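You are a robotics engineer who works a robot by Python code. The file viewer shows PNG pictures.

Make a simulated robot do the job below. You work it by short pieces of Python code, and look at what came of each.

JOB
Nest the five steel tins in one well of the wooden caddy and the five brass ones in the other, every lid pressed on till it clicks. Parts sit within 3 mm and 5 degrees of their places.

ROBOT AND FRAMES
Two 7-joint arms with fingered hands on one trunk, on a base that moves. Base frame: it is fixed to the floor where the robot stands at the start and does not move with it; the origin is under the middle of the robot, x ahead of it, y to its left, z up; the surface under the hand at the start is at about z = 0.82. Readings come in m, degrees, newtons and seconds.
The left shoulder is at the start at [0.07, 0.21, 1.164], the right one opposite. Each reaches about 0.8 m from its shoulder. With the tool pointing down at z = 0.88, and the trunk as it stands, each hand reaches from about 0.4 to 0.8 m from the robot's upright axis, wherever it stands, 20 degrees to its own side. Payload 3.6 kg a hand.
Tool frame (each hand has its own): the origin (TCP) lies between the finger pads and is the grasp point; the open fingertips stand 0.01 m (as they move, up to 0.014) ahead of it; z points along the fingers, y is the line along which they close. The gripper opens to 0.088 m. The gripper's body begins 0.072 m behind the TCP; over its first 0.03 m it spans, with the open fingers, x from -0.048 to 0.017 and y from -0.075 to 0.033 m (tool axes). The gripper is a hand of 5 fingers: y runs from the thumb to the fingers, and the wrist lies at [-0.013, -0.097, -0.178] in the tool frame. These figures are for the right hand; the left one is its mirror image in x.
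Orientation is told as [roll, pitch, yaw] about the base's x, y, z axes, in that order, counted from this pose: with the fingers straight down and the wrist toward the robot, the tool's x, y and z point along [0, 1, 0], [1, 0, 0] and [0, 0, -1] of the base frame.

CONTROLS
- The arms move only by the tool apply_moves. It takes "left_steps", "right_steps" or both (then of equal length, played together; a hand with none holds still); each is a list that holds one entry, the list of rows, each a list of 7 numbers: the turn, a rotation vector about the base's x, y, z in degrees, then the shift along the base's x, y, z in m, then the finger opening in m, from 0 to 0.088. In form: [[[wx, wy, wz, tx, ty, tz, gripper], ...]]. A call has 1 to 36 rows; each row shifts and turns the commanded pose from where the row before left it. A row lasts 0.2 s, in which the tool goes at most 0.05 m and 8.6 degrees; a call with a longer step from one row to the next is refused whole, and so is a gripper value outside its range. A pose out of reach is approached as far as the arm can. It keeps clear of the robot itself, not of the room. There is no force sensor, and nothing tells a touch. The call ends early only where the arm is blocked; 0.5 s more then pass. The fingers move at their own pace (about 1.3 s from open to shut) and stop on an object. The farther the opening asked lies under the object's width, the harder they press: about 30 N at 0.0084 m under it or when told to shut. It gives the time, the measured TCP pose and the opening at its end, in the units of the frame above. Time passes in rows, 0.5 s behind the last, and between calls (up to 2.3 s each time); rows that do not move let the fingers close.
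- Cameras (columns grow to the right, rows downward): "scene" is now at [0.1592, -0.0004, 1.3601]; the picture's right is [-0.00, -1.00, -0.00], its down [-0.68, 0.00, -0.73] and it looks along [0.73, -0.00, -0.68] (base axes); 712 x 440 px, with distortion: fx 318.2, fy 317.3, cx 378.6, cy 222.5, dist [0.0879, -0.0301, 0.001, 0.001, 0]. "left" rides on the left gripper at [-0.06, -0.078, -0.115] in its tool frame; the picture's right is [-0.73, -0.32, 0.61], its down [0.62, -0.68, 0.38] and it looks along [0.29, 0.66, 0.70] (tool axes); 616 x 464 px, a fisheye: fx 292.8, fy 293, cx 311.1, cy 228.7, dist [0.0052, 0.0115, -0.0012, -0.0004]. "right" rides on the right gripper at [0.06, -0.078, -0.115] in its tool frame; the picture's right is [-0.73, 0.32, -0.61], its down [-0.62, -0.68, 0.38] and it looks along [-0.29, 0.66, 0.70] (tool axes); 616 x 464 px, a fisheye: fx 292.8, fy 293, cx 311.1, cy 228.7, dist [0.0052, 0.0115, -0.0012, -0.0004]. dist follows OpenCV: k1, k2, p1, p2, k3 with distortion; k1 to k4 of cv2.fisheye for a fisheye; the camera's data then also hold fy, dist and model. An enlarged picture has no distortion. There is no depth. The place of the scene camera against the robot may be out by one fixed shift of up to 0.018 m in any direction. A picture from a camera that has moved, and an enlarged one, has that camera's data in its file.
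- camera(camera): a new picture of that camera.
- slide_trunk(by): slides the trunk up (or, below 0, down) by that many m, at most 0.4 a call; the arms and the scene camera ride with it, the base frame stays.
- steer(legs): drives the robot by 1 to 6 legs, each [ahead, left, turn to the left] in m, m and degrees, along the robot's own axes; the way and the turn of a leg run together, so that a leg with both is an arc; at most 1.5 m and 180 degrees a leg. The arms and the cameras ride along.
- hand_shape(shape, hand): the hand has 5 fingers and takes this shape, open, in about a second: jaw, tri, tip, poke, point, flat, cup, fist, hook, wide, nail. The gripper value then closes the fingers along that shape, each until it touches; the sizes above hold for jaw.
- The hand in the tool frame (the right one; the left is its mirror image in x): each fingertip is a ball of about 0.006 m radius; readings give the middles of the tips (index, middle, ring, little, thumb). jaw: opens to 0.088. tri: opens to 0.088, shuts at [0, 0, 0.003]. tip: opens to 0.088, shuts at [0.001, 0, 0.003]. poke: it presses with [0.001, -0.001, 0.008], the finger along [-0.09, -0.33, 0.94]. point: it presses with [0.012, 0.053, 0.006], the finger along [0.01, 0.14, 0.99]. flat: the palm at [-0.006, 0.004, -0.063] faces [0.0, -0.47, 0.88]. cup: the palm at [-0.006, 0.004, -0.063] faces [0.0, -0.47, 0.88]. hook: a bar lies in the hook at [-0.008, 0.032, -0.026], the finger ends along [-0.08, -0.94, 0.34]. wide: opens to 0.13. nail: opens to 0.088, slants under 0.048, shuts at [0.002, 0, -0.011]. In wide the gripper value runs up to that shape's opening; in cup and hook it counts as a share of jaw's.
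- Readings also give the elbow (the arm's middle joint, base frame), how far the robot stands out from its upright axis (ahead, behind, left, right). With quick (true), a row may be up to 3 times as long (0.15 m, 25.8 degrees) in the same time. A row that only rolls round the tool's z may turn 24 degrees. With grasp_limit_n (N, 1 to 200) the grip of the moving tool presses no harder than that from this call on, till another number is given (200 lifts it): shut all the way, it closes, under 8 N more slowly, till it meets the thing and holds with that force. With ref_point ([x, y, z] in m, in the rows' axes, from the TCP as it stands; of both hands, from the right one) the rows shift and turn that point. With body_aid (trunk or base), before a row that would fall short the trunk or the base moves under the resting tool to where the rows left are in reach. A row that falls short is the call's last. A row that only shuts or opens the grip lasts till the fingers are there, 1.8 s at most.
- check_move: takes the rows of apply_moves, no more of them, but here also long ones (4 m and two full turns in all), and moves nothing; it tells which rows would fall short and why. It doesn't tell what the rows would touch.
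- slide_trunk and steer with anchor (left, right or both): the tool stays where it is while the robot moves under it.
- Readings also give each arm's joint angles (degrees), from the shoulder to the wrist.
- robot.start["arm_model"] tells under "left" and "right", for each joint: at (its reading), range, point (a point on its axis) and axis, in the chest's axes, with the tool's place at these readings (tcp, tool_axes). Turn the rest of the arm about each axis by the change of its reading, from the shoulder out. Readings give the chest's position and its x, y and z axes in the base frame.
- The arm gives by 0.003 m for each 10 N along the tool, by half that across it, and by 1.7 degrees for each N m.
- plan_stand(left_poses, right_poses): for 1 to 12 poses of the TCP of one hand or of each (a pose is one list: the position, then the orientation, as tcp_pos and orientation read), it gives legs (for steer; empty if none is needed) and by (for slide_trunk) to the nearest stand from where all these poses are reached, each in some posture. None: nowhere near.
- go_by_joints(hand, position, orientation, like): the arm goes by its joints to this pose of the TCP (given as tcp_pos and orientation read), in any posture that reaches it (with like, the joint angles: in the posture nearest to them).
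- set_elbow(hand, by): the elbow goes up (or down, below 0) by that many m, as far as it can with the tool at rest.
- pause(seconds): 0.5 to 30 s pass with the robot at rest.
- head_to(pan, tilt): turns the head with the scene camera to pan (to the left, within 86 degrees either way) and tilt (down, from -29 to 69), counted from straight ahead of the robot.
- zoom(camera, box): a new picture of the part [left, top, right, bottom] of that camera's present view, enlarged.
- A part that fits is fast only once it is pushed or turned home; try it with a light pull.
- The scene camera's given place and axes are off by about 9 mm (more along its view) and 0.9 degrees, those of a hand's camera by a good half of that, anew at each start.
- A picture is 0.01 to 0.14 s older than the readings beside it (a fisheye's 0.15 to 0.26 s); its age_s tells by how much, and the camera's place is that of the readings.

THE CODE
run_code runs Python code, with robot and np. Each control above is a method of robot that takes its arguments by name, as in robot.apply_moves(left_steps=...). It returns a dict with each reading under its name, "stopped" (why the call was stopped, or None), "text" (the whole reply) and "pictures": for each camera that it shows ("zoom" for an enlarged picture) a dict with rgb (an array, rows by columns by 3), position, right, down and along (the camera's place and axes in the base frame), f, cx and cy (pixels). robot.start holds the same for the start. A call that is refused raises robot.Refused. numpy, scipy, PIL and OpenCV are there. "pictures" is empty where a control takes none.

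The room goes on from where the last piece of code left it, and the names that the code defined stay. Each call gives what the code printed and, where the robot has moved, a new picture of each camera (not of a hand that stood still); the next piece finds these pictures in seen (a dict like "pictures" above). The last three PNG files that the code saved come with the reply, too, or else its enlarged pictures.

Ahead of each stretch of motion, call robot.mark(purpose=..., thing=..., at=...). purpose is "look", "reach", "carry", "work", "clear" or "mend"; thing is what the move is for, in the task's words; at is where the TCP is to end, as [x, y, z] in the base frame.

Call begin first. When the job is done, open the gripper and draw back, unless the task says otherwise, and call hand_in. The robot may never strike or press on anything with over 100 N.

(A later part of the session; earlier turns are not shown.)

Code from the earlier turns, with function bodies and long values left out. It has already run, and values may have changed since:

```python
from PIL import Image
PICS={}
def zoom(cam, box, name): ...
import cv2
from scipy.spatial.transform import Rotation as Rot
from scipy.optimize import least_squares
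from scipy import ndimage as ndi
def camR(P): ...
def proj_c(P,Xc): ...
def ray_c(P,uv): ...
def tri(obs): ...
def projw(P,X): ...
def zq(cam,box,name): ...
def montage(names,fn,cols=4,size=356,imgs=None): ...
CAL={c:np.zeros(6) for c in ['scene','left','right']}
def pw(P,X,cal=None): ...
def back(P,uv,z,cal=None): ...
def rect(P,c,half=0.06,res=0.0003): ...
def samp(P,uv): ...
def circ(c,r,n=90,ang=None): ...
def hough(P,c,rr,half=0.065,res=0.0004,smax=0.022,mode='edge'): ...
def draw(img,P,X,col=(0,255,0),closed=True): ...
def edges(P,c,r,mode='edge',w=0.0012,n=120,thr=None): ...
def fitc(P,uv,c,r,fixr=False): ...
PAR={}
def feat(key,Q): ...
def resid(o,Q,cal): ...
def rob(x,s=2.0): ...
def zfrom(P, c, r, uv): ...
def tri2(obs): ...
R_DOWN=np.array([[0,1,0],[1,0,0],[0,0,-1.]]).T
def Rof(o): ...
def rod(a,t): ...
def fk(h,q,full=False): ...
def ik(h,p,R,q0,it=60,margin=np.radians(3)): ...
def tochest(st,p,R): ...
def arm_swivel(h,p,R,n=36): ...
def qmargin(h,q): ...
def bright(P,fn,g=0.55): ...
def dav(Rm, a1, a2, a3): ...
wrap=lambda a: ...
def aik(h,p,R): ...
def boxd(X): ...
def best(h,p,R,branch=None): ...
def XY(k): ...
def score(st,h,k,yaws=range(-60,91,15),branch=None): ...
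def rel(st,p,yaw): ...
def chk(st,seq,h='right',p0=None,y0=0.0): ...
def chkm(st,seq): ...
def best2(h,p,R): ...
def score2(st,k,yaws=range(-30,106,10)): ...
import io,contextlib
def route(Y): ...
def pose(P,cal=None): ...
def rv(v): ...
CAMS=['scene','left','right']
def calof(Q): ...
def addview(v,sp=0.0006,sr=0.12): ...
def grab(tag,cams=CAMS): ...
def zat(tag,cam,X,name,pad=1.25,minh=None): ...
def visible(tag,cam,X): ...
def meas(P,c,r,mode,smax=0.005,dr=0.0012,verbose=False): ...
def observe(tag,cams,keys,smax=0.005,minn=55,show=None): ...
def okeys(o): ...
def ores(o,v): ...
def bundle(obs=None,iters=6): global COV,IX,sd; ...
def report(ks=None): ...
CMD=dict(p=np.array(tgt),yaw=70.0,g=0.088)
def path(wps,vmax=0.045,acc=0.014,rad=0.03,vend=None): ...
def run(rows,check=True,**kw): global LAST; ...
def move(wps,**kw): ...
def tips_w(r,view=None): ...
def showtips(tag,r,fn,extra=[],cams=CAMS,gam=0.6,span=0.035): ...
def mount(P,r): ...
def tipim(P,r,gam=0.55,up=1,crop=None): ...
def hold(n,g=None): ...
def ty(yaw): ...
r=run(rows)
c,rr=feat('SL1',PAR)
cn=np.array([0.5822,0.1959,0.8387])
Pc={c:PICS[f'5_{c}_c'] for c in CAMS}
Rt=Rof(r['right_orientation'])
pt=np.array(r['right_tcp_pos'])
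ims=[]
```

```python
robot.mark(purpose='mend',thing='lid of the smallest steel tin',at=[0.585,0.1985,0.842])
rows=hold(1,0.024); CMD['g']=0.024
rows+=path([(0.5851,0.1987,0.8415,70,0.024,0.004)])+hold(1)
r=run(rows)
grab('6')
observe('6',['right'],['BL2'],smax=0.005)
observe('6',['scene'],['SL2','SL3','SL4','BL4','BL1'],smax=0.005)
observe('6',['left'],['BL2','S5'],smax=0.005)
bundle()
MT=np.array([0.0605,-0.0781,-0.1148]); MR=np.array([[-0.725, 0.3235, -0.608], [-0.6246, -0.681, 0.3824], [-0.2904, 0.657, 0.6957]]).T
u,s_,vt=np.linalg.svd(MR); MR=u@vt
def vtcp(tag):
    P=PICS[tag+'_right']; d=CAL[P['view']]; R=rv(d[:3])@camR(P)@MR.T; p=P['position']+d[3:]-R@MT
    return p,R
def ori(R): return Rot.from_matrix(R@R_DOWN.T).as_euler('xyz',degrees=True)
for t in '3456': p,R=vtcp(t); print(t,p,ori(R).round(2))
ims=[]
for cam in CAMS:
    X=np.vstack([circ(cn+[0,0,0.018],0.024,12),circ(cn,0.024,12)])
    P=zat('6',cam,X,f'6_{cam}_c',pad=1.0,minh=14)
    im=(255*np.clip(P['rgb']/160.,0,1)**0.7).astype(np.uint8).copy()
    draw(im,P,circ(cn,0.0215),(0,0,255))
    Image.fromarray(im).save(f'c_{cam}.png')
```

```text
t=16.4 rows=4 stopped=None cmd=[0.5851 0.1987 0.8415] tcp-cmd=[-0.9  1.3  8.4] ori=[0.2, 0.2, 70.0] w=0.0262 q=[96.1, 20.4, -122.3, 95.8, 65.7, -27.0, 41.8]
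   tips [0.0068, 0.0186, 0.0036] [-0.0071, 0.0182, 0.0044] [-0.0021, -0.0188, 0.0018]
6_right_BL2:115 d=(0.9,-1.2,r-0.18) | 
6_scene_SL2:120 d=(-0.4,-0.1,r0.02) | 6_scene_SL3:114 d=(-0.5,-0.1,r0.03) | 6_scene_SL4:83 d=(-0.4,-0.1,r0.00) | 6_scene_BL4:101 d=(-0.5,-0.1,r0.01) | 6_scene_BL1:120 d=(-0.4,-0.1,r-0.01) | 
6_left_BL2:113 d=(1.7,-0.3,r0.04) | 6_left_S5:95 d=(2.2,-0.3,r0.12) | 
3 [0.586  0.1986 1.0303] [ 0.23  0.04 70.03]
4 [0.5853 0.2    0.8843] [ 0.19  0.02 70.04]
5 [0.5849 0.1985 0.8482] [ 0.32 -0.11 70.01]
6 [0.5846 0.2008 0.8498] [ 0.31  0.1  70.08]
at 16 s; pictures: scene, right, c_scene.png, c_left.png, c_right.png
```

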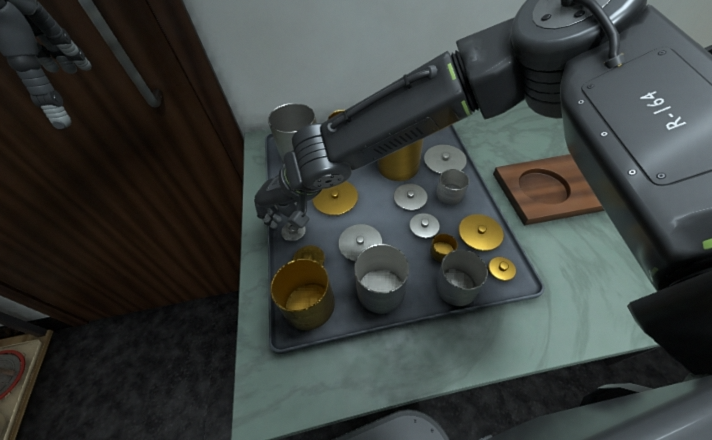

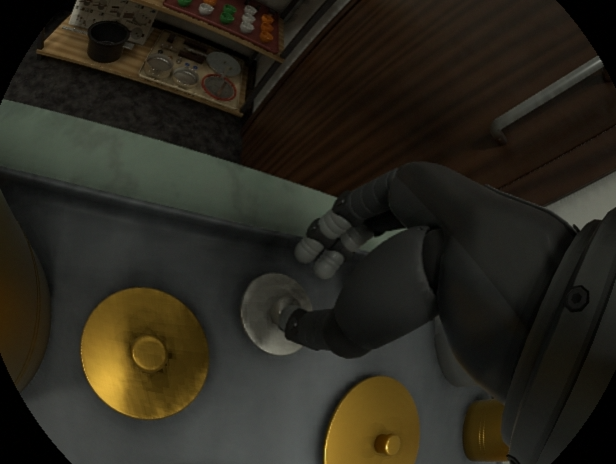

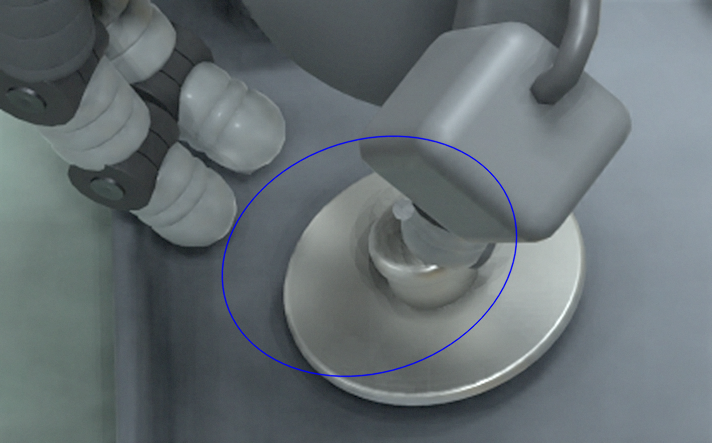

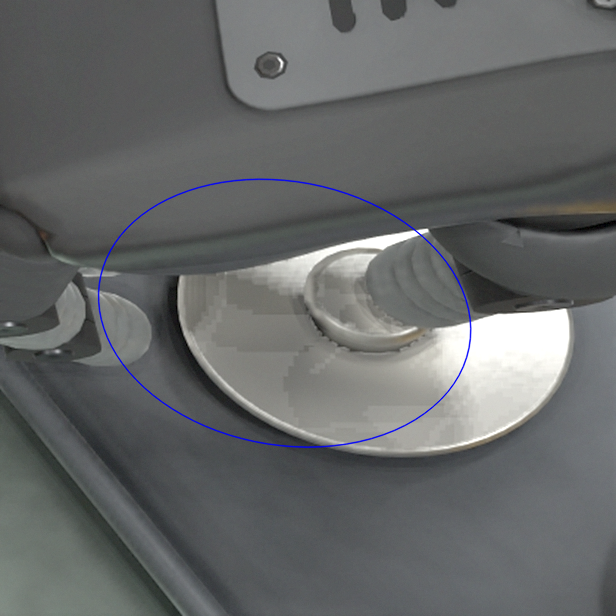

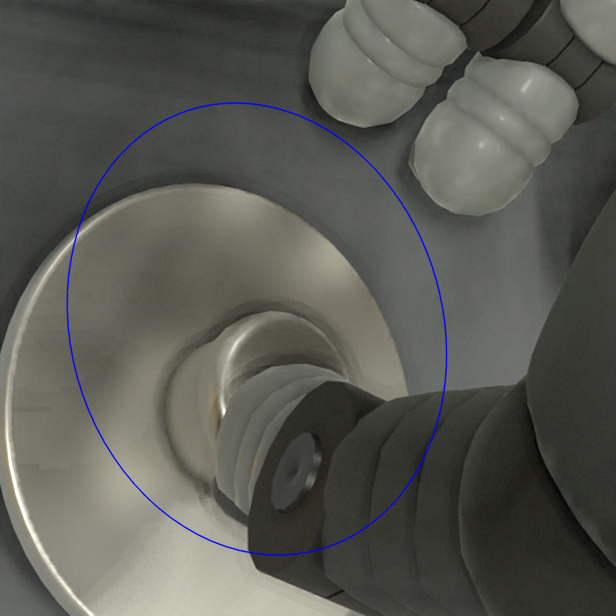

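```python
Pc={c:PICS[f'6_{c}_c'] for c in CAMS}
c0=cn+[-0.003,-0.009,0]; M=[]
for cam in CAMS:
    m=meas(Pc[cam],c0,0.0215,'edge',smax=0.006,dr=0.0006); print(cam,m[0],m[1],len(m[2])); M.append(m[0])
cn=np.mean(M,0)
pt,Rt=vtcp('6')
for nm,obs in [('index',[('scene',(195,203)),('left',(108,327)),('right',(367,70))]),('thumb',[('scene',(442,228)),('left',(410,285)),('right',(285,435))])]:
    X,e=tri2([(Pc[c],uv) for c,uv in obs]); print(nm,X,e,'rel knob foot',(X-cn)*1000,'tool',Rt.T@(X-pt)*1000)
print('knob in tool',Rt.T@(cn-pt)*1000)
```

```text
scene [0.5783 0.1861 0.8387] 0.021690407231329086 73
left [0.5789 0.1864 0.8387] 0.021751214564690157 65
right [0.5783 0.1859 0.8387] 0.021551209211954983 55
index [0.5827 0.2179 0.8516] [0.4, 0.2, 0.4] rel knob foot [ 4.2476 31.8049 12.9358] tool [ 7.6018 15.4145 -1.7738]
thumb [0.5782 0.1821 0.8501] [0.2, 0.2, 0.3] rel knob foot [-0.2898 -4.0668 11.4456] tool [ -0.3653 -19.8535  -0.2642]
knob in tool [  0.6857 -15.911   11.1803]
at 16 s; pictures: none, as the robot has not moved
```

```python
cn=np.array([0.5787,0.1863,0.8387])
robot.mark(purpose='mend',thing='lid of the smallest steel tin',at=[0.5793,0.1872,0.843])
rows=path([(0.5851,0.1987,0.862,70,0.024,0.012),(0.5793,0.1872,0.862,70,0.024,0.012),(0.5793,0.1872,0.843,70,0.024,0.008)],rad=0.005)+hold(1)
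r=run(rows)
def snap(tag,cn,R=0.024,right=['BL2'],scene=['SL2','SL3','SL4','BL4','BL1'],left=['BL2','S5'],circs=[]):
    grab(tag)
    with contextlib.redirect_stdout(io.StringIO()):
        observe(tag,['right'],right); observe(tag,['scene'],scene); observe(tag,['left'],left)
    bundle(); p,Rr=vtcp(tag); print('vtcp',p,ori(Rr).round(2),'-cmd',((p-CMD['p'])*1000).round(1))
    out={}; ims=[]
    for cam in CAMS:
        X=np.vstack([circ(cn+[0,0,0.018],R,12),circ(cn-[0,0,0.005],R,12)])
        if visible(tag,cam,X)<0.6: continue
        P=zat(tag,cam,X,f'{tag}_{cam}_c',pad=1.0,minh=14); out[cam]=P
        im=(255*np.clip(P['rgb']/200.,0,1)**0.65).astype(np.uint8).copy()
        for X in circs: draw(im,P,X,(0,0,255))
        ims.append(im)
    h=max(i.shape[0] for i in ims); Image.fromarray(np.hstack([np.pad(i,((0,h-i.shape[0]),(0,0),(0,0))) for i in ims])).save('t.png')
    return out
Pc=snap('7',cn,circs=[circ(cn,0.0215)])
```

```text
t=18.1 rows=7 stopped=None cmd=[0.5793 0.1872 0.843 ] tcp-cmd=[-0.5 -0.4  0.8] ori=[0.2, 0.0, 70.2] w=0.0223 q=[94.9, 23.3, -121.6, 99.1, 61.1, -28.1, 44.1]
   tips [0.0068, 0.0186, 0.0036] [-0.0071, 0.0182, 0.0044] [0.0013, -0.0189, 0.0029]
vtcp [0.5791 0.1876 0.8444] [ 0.34 -0.02 70.12] -cmd [-0.2  0.4  1.4]
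at 18 s; pictures: scene, right, t.png
```

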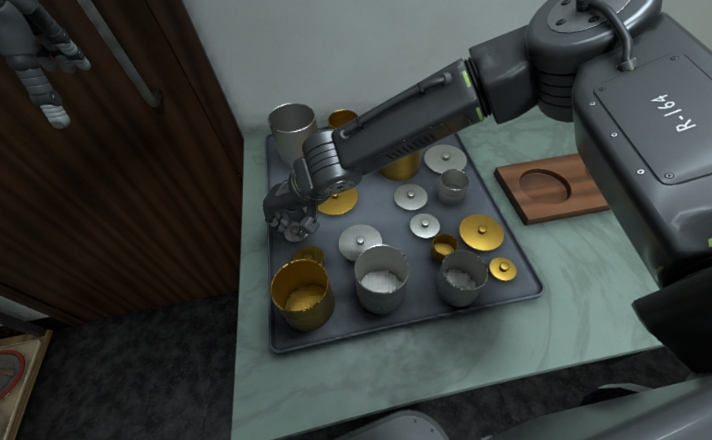

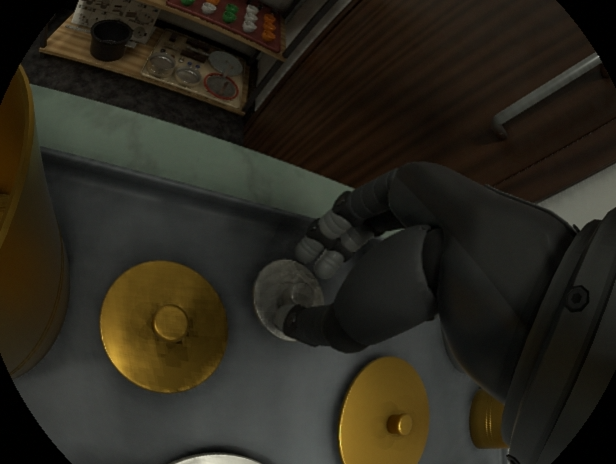

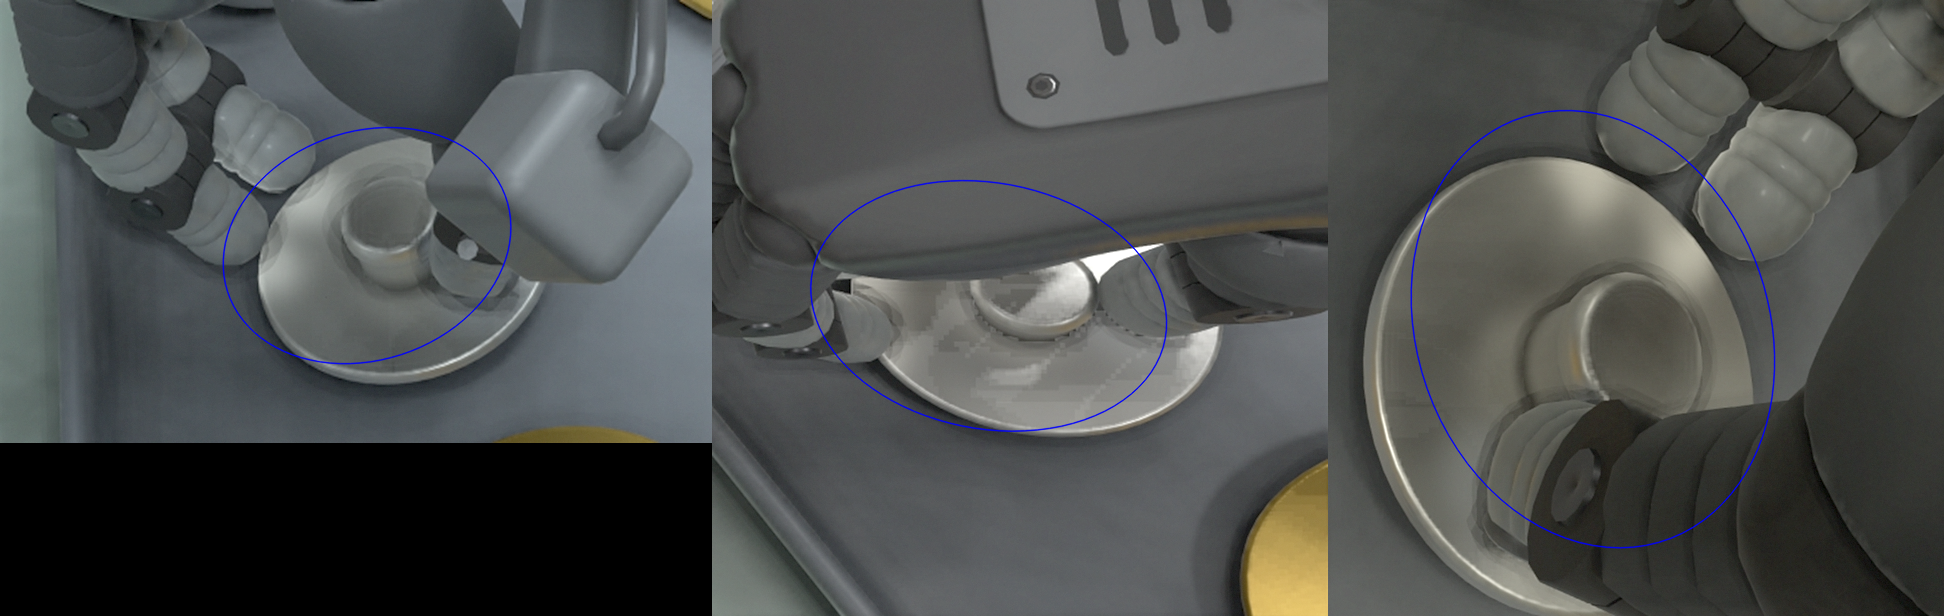

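```python
def fit3(obs,c,r,fixr=True,tilt=False):
    def f(x):
        out=[]
        n=np.array([x[3],x[4],1.0]) if tilt else np.array([0,0,1.0]); n/=np.linalg.norm(n)
        for P,uv in obs:
            R,p=pose(P); d=ray_c(P,uv)@R.T; t=((x[:3]-p)@n)/(d@n); X=p+d*t[:,None]
            out.append((np.linalg.norm(X-x[:3],axis=1)-r)*1000)
        return np.concatenate(out)
    s=least_squares(f,np.r_[c,0,0] if tilt else c,x_scale=[0.001]*3+([0.01]*2 if tilt else []),loss='soft_l1',f_scale=0.15)
    return s.x,float(np.sqrt((f(s.x)**2).mean()))
c0=cn+[-0.002,-0.005,0]; M=[]; ob=[]
for cam in CAMS:
    m=meas(Pc[cam],c0,0.0215,'edge',smax=0.005,dr=0.0004); print(cam,m[0],m[1],len(m[2])); M.append(m[0]); ob.append((Pc[cam],m[2]))
x,e=fit3(ob,np.mean(M,0),0.0215,tilt=True); print(x,np.degrees(x[3:]),e); cn=x[:3]
pt,Rt=vtcp('7')
for nm,obs in [('index',[('scene',(228,226)),('left',(850-712,325)),('right',(1657-1328,115))]),('thumb',[('scene',(470,258)),('left',(1140-712,292)),('right',(1540-1328,475))])]:
    X,e=tri2([(Pc[c],uv) for c,uv in obs]); print(nm,X,e,'rel knob foot',(X-cn)*1000,'tool',Rt.T@(X-pt)*1000)
print('knob in tool',Rt.T@(cn-pt)*1000)
```

```text
scene [0.5764 0.1805 0.8387] 0.021725187540581132 68
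left [0.5767 0.1808 0.8387] 0.02134029787166914 50
right [0.5761 0.1802 0.8387] 0.021461606909235625 77
[ 0.5769  0.1807  0.8376 -0.0064 -0.0128] [-0.3654 -0.7348] 0.20962901179115676
index [0.5778 0.2051 0.8463] [0.5, 0.8, 0.3] rel knob foot [ 0.911  24.3718  8.6646] tool [ 7.1302 15.9824 -1.822 ]
thumb [0.5728 0.169  0.8417] [0.7, 1.1, 1.3] rel knob foot [ -4.115  -11.6848   4.0985] tool [ -0.4283 -19.6365   2.6894]
knob in tool [-0.3499 -7.2498  6.792 ]
at 18 s; pictures: none, as the robot has not moved
```

```python
def tipsv(tag,r):
    p,R=vtcp(tag); return np.array(r['right_fingertips'])@R.T+p
ims=[]
for cam in CAMS:
    P=Pc[cam]; im=(255*np.clip(P['rgb']/200.,0,1)**0.65).astype(np.uint8).copy(); R,p=pose(P)
    for t in tipsv('7',r)[[0,1,4]]:
        d=t-p; d/=np.linalg.norm(d); a=np.cross(d,[0,0,1]); a/=np.linalg.norm(a); b=np.cross(d,a); an=np.linspace(0,2*np.pi,30)[:,None]
        draw(im,P,t+0.006*(np.cos(an)*a+np.sin(an)*b),(0,255,0))
    ims.append(im)
h=616; Image.fromarray(np.hstack([np.pad(i,((0,h-i.shape[0]),(0,0),(0,0))) for i in ims])).save('t.png')
report(['SL1'])
```

```text
SL1 [0.5865 0.1999 0.8379] 43.1 sd [0.9, 1.0, 2.1]
scene [ 0.4  -0.26 -0.1 ] [-5.5 -1.3  5. ] sd [0.09 0.13 0.14 0.92 1.48 1.76]
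left [-0.32  0.55  0.31] [-3.9  5.2  1.2] sd [0.11 0.09 0.11 1.44 1.19 1.51]
right [ 0.06 -0.28 -0.18] [ 3.6 -0.   0.6] sd [0.11 0.09 0.12 1.35 1.12 1.54]
worst [(0.41, '0_right_BLa'), (0.29, '0_left_Be'), (0.26, '0_scene_Sd'), (0.25, '3_right_S5'), (0.25, '2_right_B5'), (0.25, '0_scene_Sb')]
at 18 s; pictures: t.png
```

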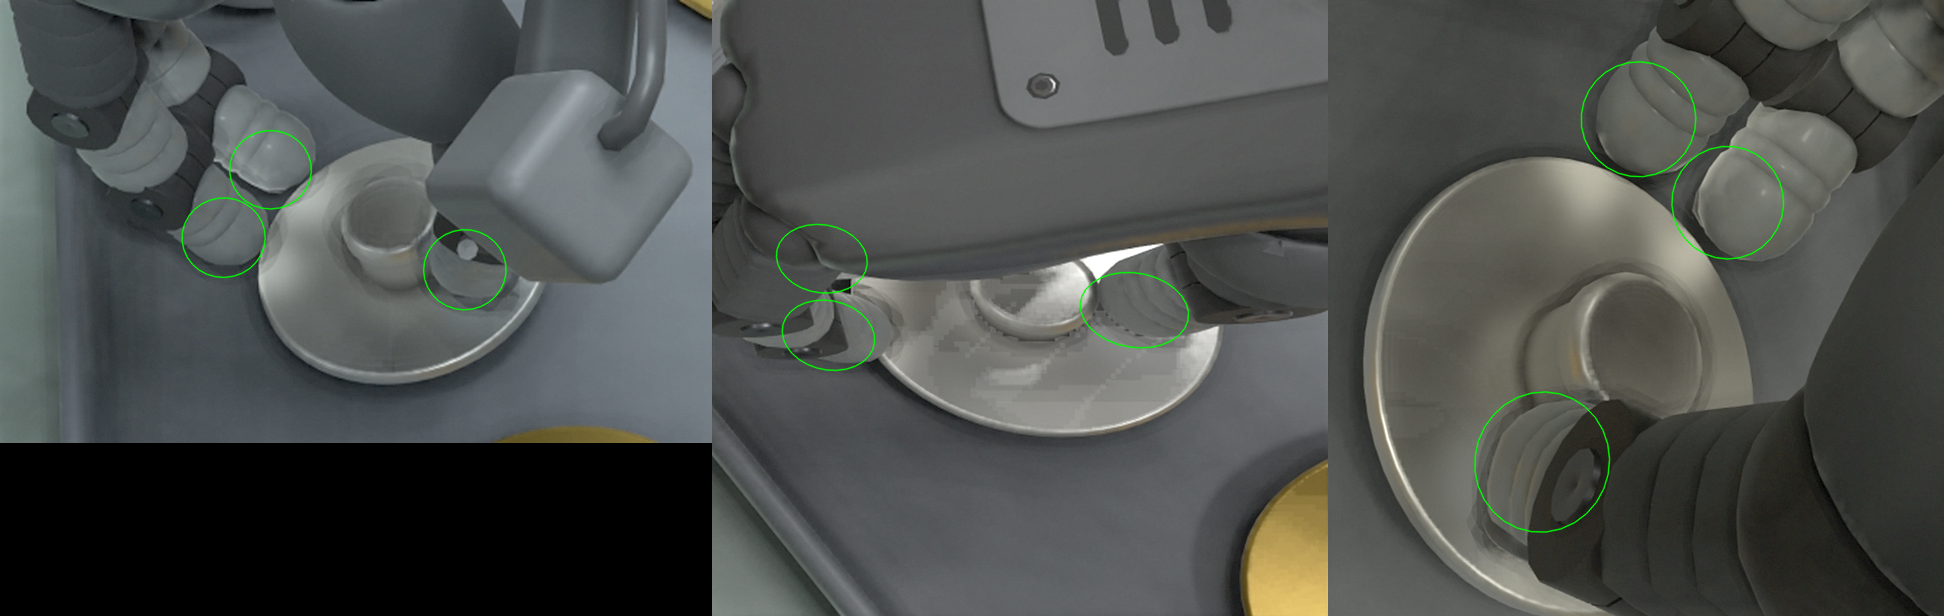

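```python
xy=cn[:2]+0.001*ty(70)
rows=[[0,0,0,0,0,0.002,0.024]]; CMD['p']=CMD['p']+[0,0,0.002]
rows+=path([(xy[0],xy[1],0.8443,70,0.024,0.004)])+hold(1,0.0)+hold(1,0.0)
CMD['p']=CMD['p']-[0,0,0.002]
r=run(rows,grasp_limit_n=12)
Pc=snap('8',cn,circs=[circ(cn,0.0215)])
```

```text
t=20.4 rows=5 stopped=None cmd=[0.5773 0.1816 0.8443] tcp-cmd=[-1.3  0.7 -1.1] ori=[0.2, 0.0, 70.2] w=0.0049 q=[94.9, 24.4, -121.4, 100.4, 60.0, -28.5, 44.7]
   tips [0.0079, 0.0078, 0.0031] [-0.0076, 0.0098, 0.004] [-0.0003, -0.0101, 0.0029]
vtcp [0.577  0.1824 0.8436] [ 0.29  0.04 70.  ] -cmd [-0.2  0.8 -0.7]
at 20 s; pictures: scene, right, t.png
```

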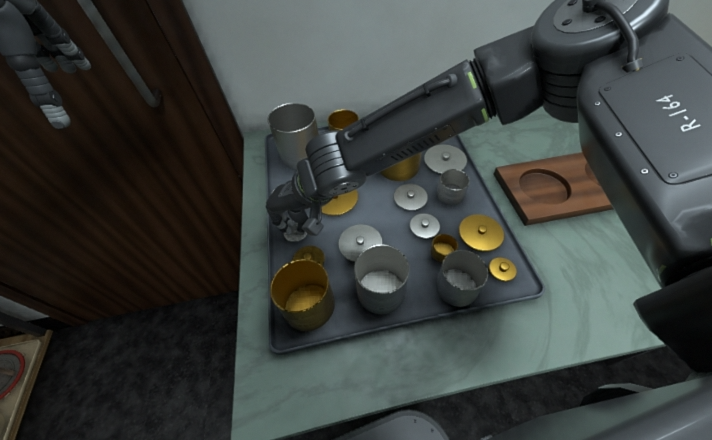

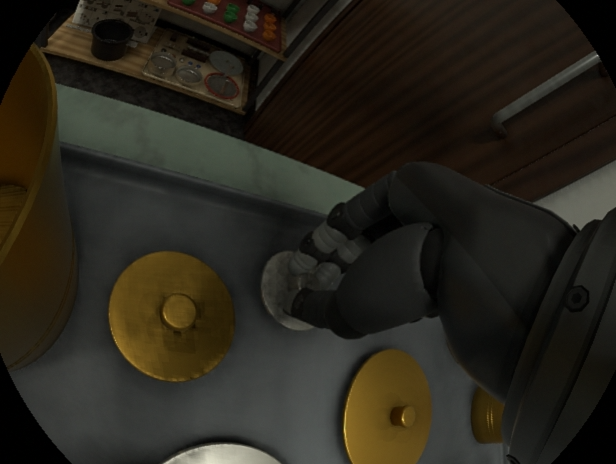

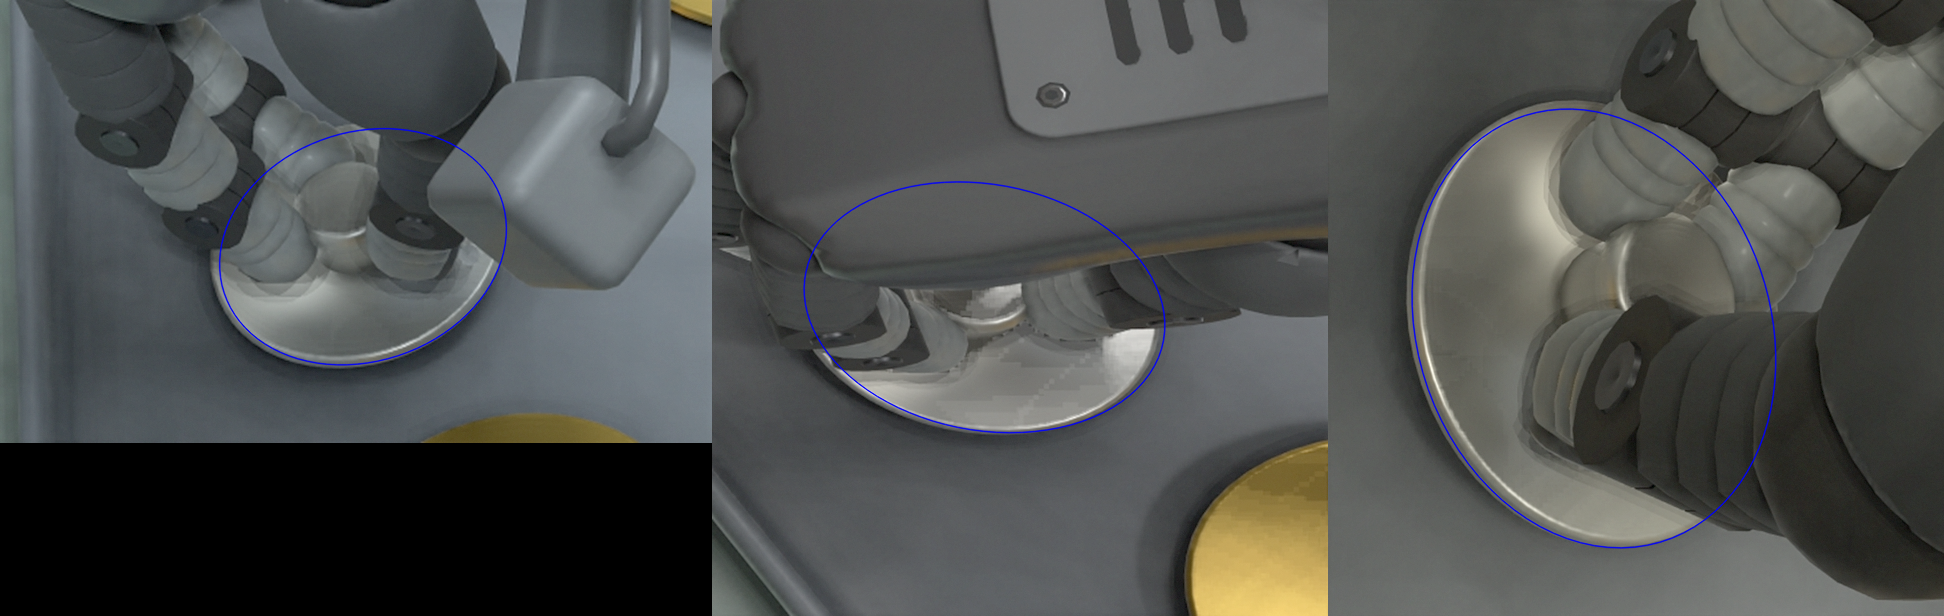

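```python
c1,r1=feat('S1',PAR); print(c1)
robot.mark(purpose='carry',thing='lid of the smallest steel tin',at=[float(c1[0]),float(c1[1]),0.866])
p=CMD['p']
rows=path([(p[0],p[1],0.888,70,0.0,0.015),(c1[0],c1[1],0.888,70,0.0,0.025),(c1[0],c1[1],0.880,70,0,0.01)],rad=[0.02,0.006])+hold(1)
r=run(rows)
Pc=snap('9',c1+[0,0,0.003],R=0.03,right=['BL2','BL5'])
```

```text
[0.6508 0.2108 0.8585]
t=22.4 rows=8 stopped=None cmd=[0.6508 0.2108 0.88  ] tcp-cmd=[-1.2  0.4  0.7] ori=[0.3, 0.1, 70.2] w=0.0041 q=[97.3, 18.3, -119.7, 81.2, 94.6, -27.6, 11.5]
   tips [0.0073, 0.0074, 0.0028] [-0.0076, 0.0098, 0.004] [-0.0003, -0.0101, 0.0029]
vtcp [0.6514 0.2111 0.8802] [ 0.36 -0.03 70.09] -cmd [0.7 0.4 0.2]
at 22 s; pictures: scene, right, t.png
```

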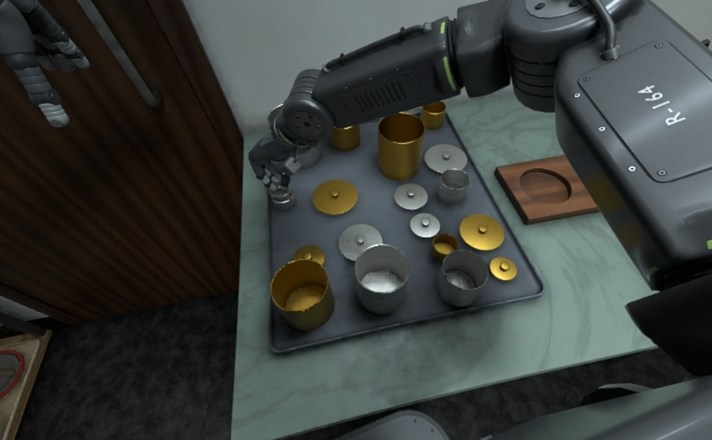

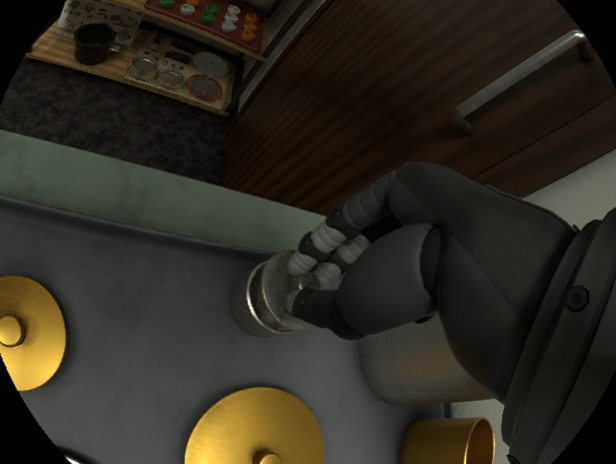

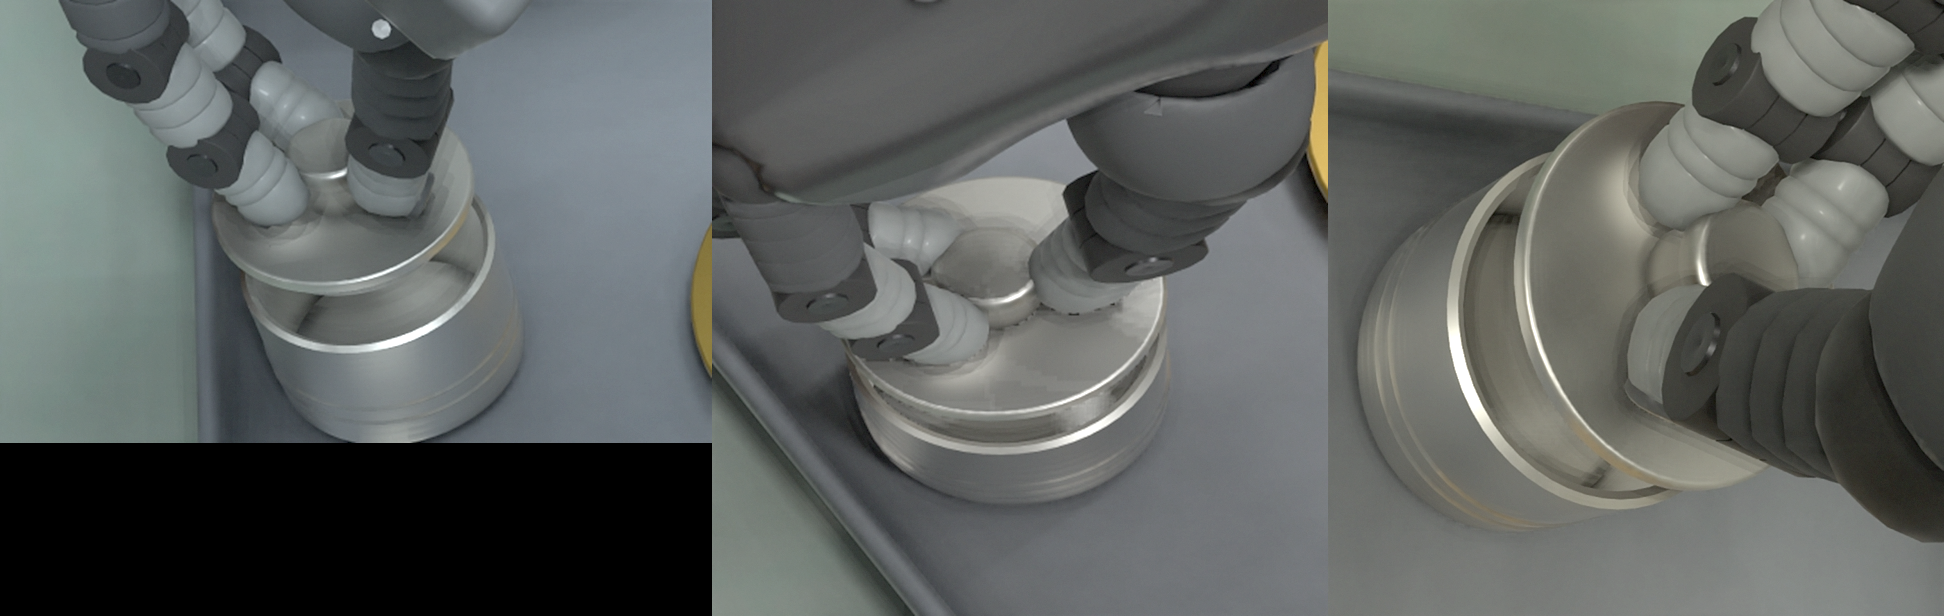

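```python
def edges3(P,c,n,r,mode='edge',w=0.0012,N=120,sg=None,thr=None):
    n=np.array(n,float)/np.linalg.norm(n); a=np.cross([0,1,0],n); a/=np.linalg.norm(a); b=np.cross(n,a)
    ang=np.linspace(0,2*np.pi,N,endpoint=False); dr=np.arange(-w-0.0012,w+0.0012+1e-9,0.0001)
    D=np.cos(ang)[:,None]*a+np.sin(ang)[:,None]*b
    X=c+(r+dr)[None,:,None]*D[:,None,:]
    I=samp(P,pw(P,X.reshape(-1,3)).reshape(N,len(dr),2)); bad=np.isnan(I).any((1,2)); I=np.nan_to_num(I).mean(2)
    if mode=='edge': S=-ndi.gaussian_filter1d(I,sg or 1.5,axis=1,order=1); t=0.7
    elif mode=='any': S=np.abs(ndi.gaussian_filter1d(I,sg or 1.5,axis=1,order=1)); t=0.7
    else: S=-ndi.gaussian_filter1d(I,sg or 6,axis=1,order=2,mode='nearest'); t=0.05
    t=thr or t
    S=S[:,12:-12]; d=dr[12:-12]; j=S.argmax(1); ok=(~bad)&(j>0)&(j<len(d)-1)&(S.max(1)>t); out=[]
    for i in np.where(ok)[0]:
        p,q,e=S[i,j[i]-1:j[i]+2]; o=0.5*(p-e)/(p-2*q+e); out.append(c+(r+d[j[i]]+o*0.0001)*D[i])
    return pw(P,np.array(out)) if out else np.zeros((0,2))
def circ3(x,r,N=90,dz=0):
    n=np.array([x[3],x[4],1.0]); n/=np.linalg.norm(n); a=np.cross([0,1,0],n); a/=np.linalg.norm(a); b=np.cross(n,a); an=np.linspace(0,2*np.pi,N,endpoint=False)[:,None]
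    return x[:3]+n*dz+r*(np.cos(an)*a+np.sin(an)*b)
def res3(P,uv,x,r):
    n=np.array([x[3],x[4],1.0]); n/=np.linalg.norm(n); R,p=pose(P); d=ray_c(P,uv)@R.T; t=((x[:3]-p)@n)/(d@n)
    return (np.linalg.norm(p+d*t[:,None]-x[:3],axis=1)-r)*1000
def track(Ps,x0,r,mode='edge',sig=(0.003,0.003,0.002,0.06,0.06),ws=(0.0025,0.0015,0.001,0.0007),sg=None):
    x=np.array(x0,float); x0=x.copy(); sig=np.array(sig)
    for w in ws:
        ob=[(P,edges3(P,x[:3],[x[3],x[4],1],r,mode,w,sg=sg)) for P in Ps]; ob=[o for o in ob if len(o[1])>5]
        def f(y):
            e=np.concatenate([res3(P,uv,y,r) for P,uv in ob]); s=max(0.15,w*150)
            return np.r_[np.sign(e)*np.sqrt(np.log1p((e/s)**2))*0.5,(y-x0)/sig]
        x=least_squares(f,x,x_scale=[0.001]*3+[0.01]*2).x
    ob=[(P,uv[np.abs(res3(P,uv,x,r))<0.3]) for P,uv in ob]
    return x,ob
def view(Ps,circs,obs=(),fn='t.png'):
    ims=[]
    for P in Ps:
        im=(255*np.clip(P['rgb']/200.,0,1)**0.65).astype(np.uint8).copy()
        for X,col in circs: draw(im,P,X,col)
        for Q,uv in obs:
            if Q is P:
                for u in uv: cv2.circle(im,(int(round(u[0])),int(round(u[1]))),2,(255,0,0),-1)
        ims.append(im)
    h=max(i.shape[0] for i in ims); Image.fromarray(np.hstack([np.pad(i,((0,h-i.shape[0]),(0,0),(0,0))) for i in ims])).save(fn)
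Ps=list(Pc.values()); pt,Rt=vtcp('9')
xl,ol=track(Ps,np.r_[pt+[0,0,-0.006],0,0],0.02155)
xr,orr=track(Ps,np.r_[c1,0,0],r1,'ridge',sig=(0.002,0.002,0.001,1e-4,1e-4),ws=(0.0015,0.001,0.0007))
print('lid',xl[:3],np.degrees(xl[3:]),[len(o[1]) for o in ol],'in tool',Rt.T@(xl[:3]-pt)*1000)
print('rim',xr[:3],[len(o[1]) for o in orr],'lid-rim',(xl-xr)[:3]*1000)
view(Ps,[(circ3(xl,0.02155),(0,0,255)),(circ3(xr,r1),(0,255,0))],ol+orr)
```

```text
lid [0.651  0.2111 0.8754] [ 0.5739 -1.2694] [65, 72, 19] in tool [ 0.3485 -0.1525  4.7915]
rim [0.651  0.2108 0.858 ] [57, 49, 17] lid-rim [ 0.0446  0.3766 17.3362]
at 22 s; pictures: t.png
```

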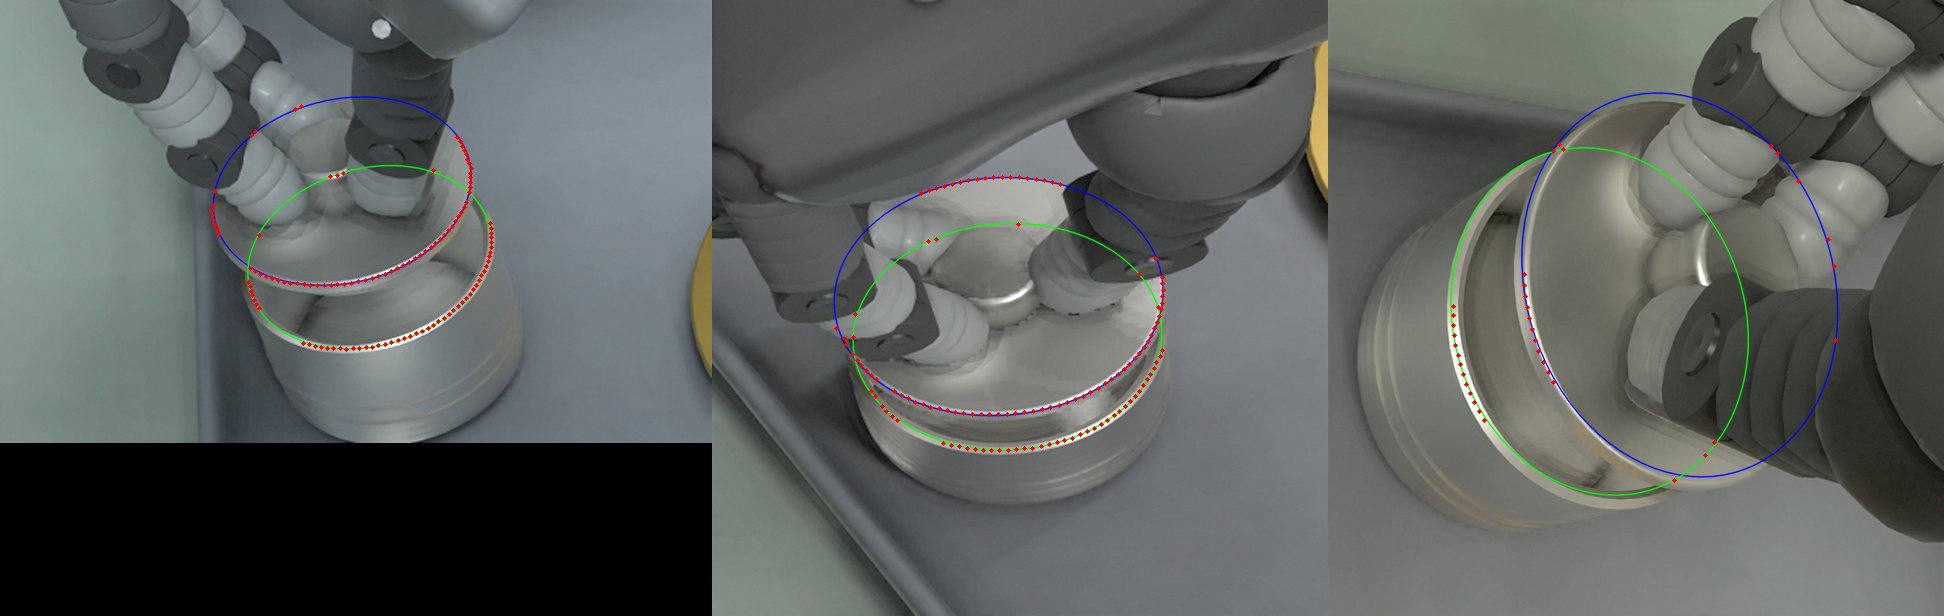

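```python
robot.mark(purpose='work',thing='lid of the smallest steel tin',at=[0.6508,0.2104,0.8647])
rows=path([(0.6508,0.2104,0.8585,70,0.0,0.005)])+hold(1)
r=run(rows)
Pc=snap('10',c1+[0,0,-0.004],R=0.028,right=['BL2','BL5'])
Ps=list(Pc.values()); pt,Rt=vtcp('10')
xl,ol=track(Ps,np.r_[pt+[0,0,-0.005],0,0],0.02155)
print('lid',xl[:3],np.degrees(xl[3:]),[len(o[1]) for o in ol],'in tool',Rt.T@(xl[:3]-pt)*1000,'lid-rim',(xl-xr)[:3]*1000)
view(Ps,[])
```

```text
t=23.8 rows=6 stopped=None cmd=[0.6508 0.2104 0.8585] tcp-cmd=[-1.6  1.   7.2] ori=[0.1, -0.3, 70.2] w=0.0042 q=[95.2, 17.8, -120.1, 79.9, 93.0, -26.2, 11.8]
   tips [0.0073, 0.0074, 0.0028] [-0.0081, 0.009, 0.0038] [-0.0003, -0.0101, 0.0029]
vtcp [0.6502 0.2106 0.8635] [ 0.23 -0.23 70.12] -cmd [-0.6  0.2  5. ]
lid [0.651  0.2107 0.8584] [-4.4008  3.0311] [42, 51, 29] in tool [-0.7348  0.3005  5.0653] lid-rim [-0.0047 -0.0453  0.3632]
at 24 s; pictures: scene, right, t.png
```

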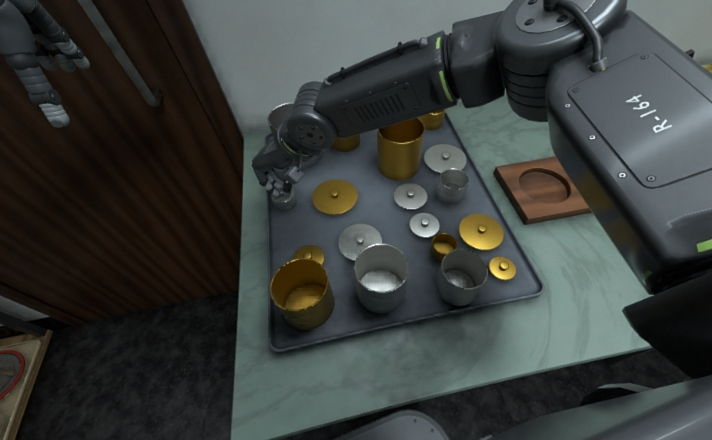

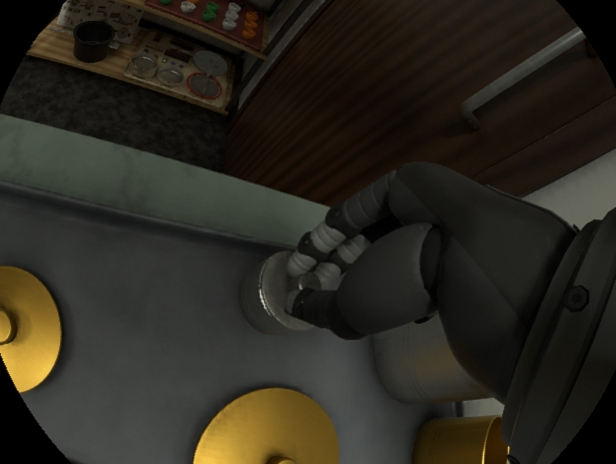

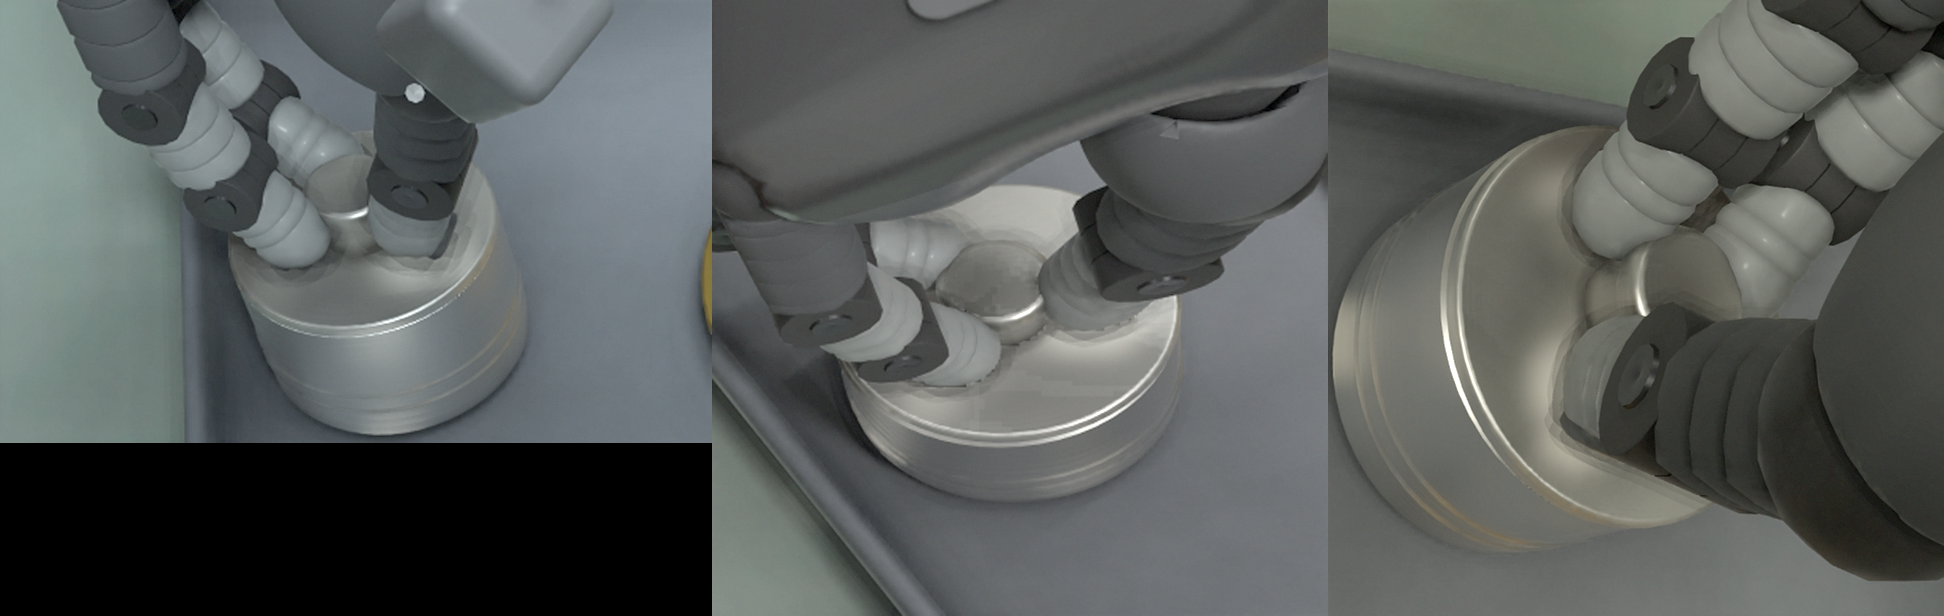

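```python
robot.mark(purpose='work',thing='lid of the smallest steel tin',at=[0.6508,0.2104,0.88])
rows=path([(0.6508,0.2104,0.880,70,0.0,0.008)])+hold(1)
r=run(rows)
Pc=snap('11',c1+[0,0,0.004],R=0.03,right=['BL2','BL5'])
```

```text
t=25.0 rows=4 stopped=None cmd=[0.6508 0.2104 0.88  ] tcp-cmd=[-1.2  1.4  0.6] ori=[0.2, 0.0, 70.1] w=0.0038 q=[96.0, 18.4, -119.4, 80.8, 93.2, -27.4, 11.9]
   tips [0.0073, 0.0074, 0.0028] [-0.0078, 0.0099, 0.0038] [-0.0003, -0.0101, 0.0029]
vtcp [0.6507 0.2111 0.8804] [ 0.33  0.02 70.05] -cmd [-0.1  0.7  0.4]
at 25 s; pictures: scene, right, t.png
```

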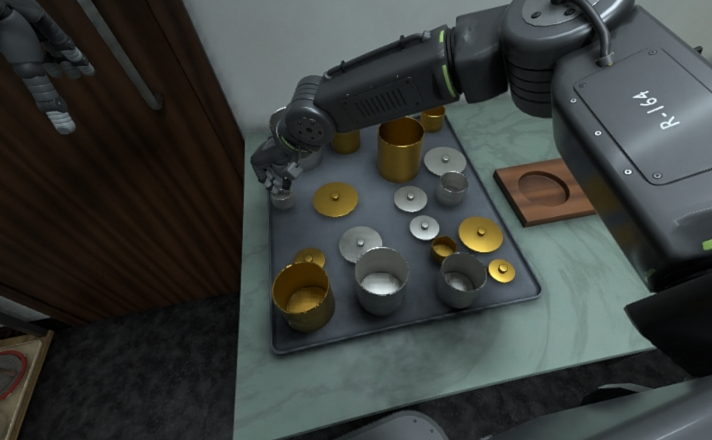

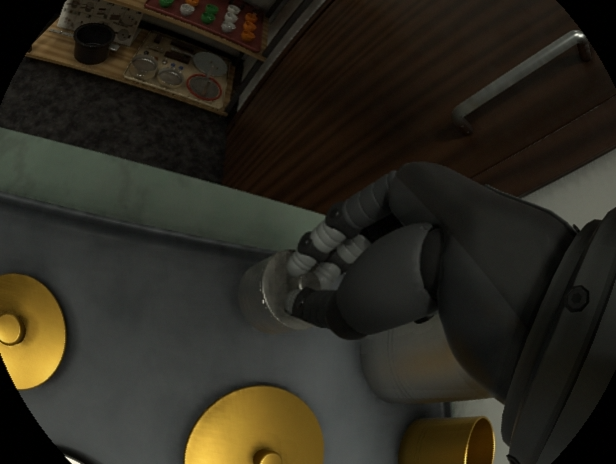

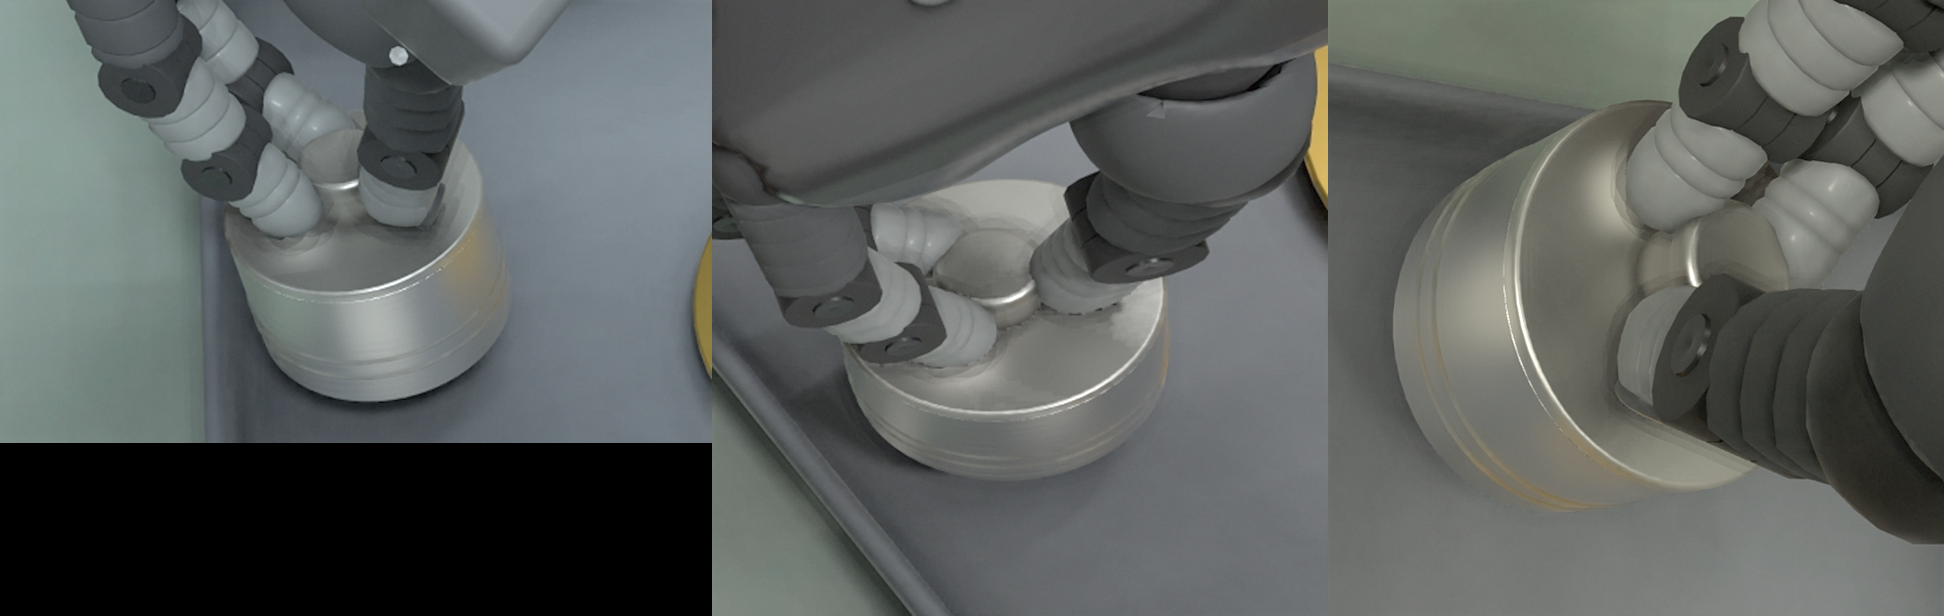

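```python
pt,Rt=vtcp('11')
for nm,obs in [('index DIP',[('scene',(220,176)),('left',(903-712,347)),('right',(1714-1328,66))]),('thumb IP',[('scene',(397,166)),('left',(1150-712,265)),('right',(1693-1328,342))]),('index PIP',[('scene',(138,89)),('left',(834-712,306))]),('index tip',[('scene',(286,205)),('left',(957-712,333)),('right',(1679-1328,180))])]:
    X,e=tri2([(Pc[c],uv) for c,uv in obs]); print(nm,e,'tool',(Rt.T@(X-pt)*1000).round(1))
Ps=list(Pc.values())
xl,ol=track(Ps,np.r_[pt+[0,0,-0.005],0,0],0.0213,'ridge',sg=2.5)
print('lid',xl[:3],np.degrees(xl[3:]),[len(o[1]) for o in ol],'in tool',Rt.T@(xl[:3]-pt)*1000)
view(Ps,[(circ3(xl,0.0213),(0,0,255)),(circ3(xl,0.0216,dz=-0.028),(0,255,0))],ol)
print(feat('S2',PAR))
```

```text
index DIP [0.4, 0.4, 0.2] tool [ 15.4  10.9 -13.3]
thumb IP [0.2, 0.2, 0.1] tool [  7.9 -19.8 -18.8]
index PIP [0.1, 0.1] tool [ 16.9  18.1 -33.6]
index tip [0.5, 0.2, 0.5] tool [ 9.1  4.6 -2.1]
lid [0.6513 0.2106 0.8743] [ 1.5366 -1.8427] [88, 85, 68] in tool [-0.7498 -0.2473  6.0754]
(array([ 0.662 , -0.1208,  0.876 ]), np.float64(0.02689827335252341))
at 25 s; pictures: t.png
```

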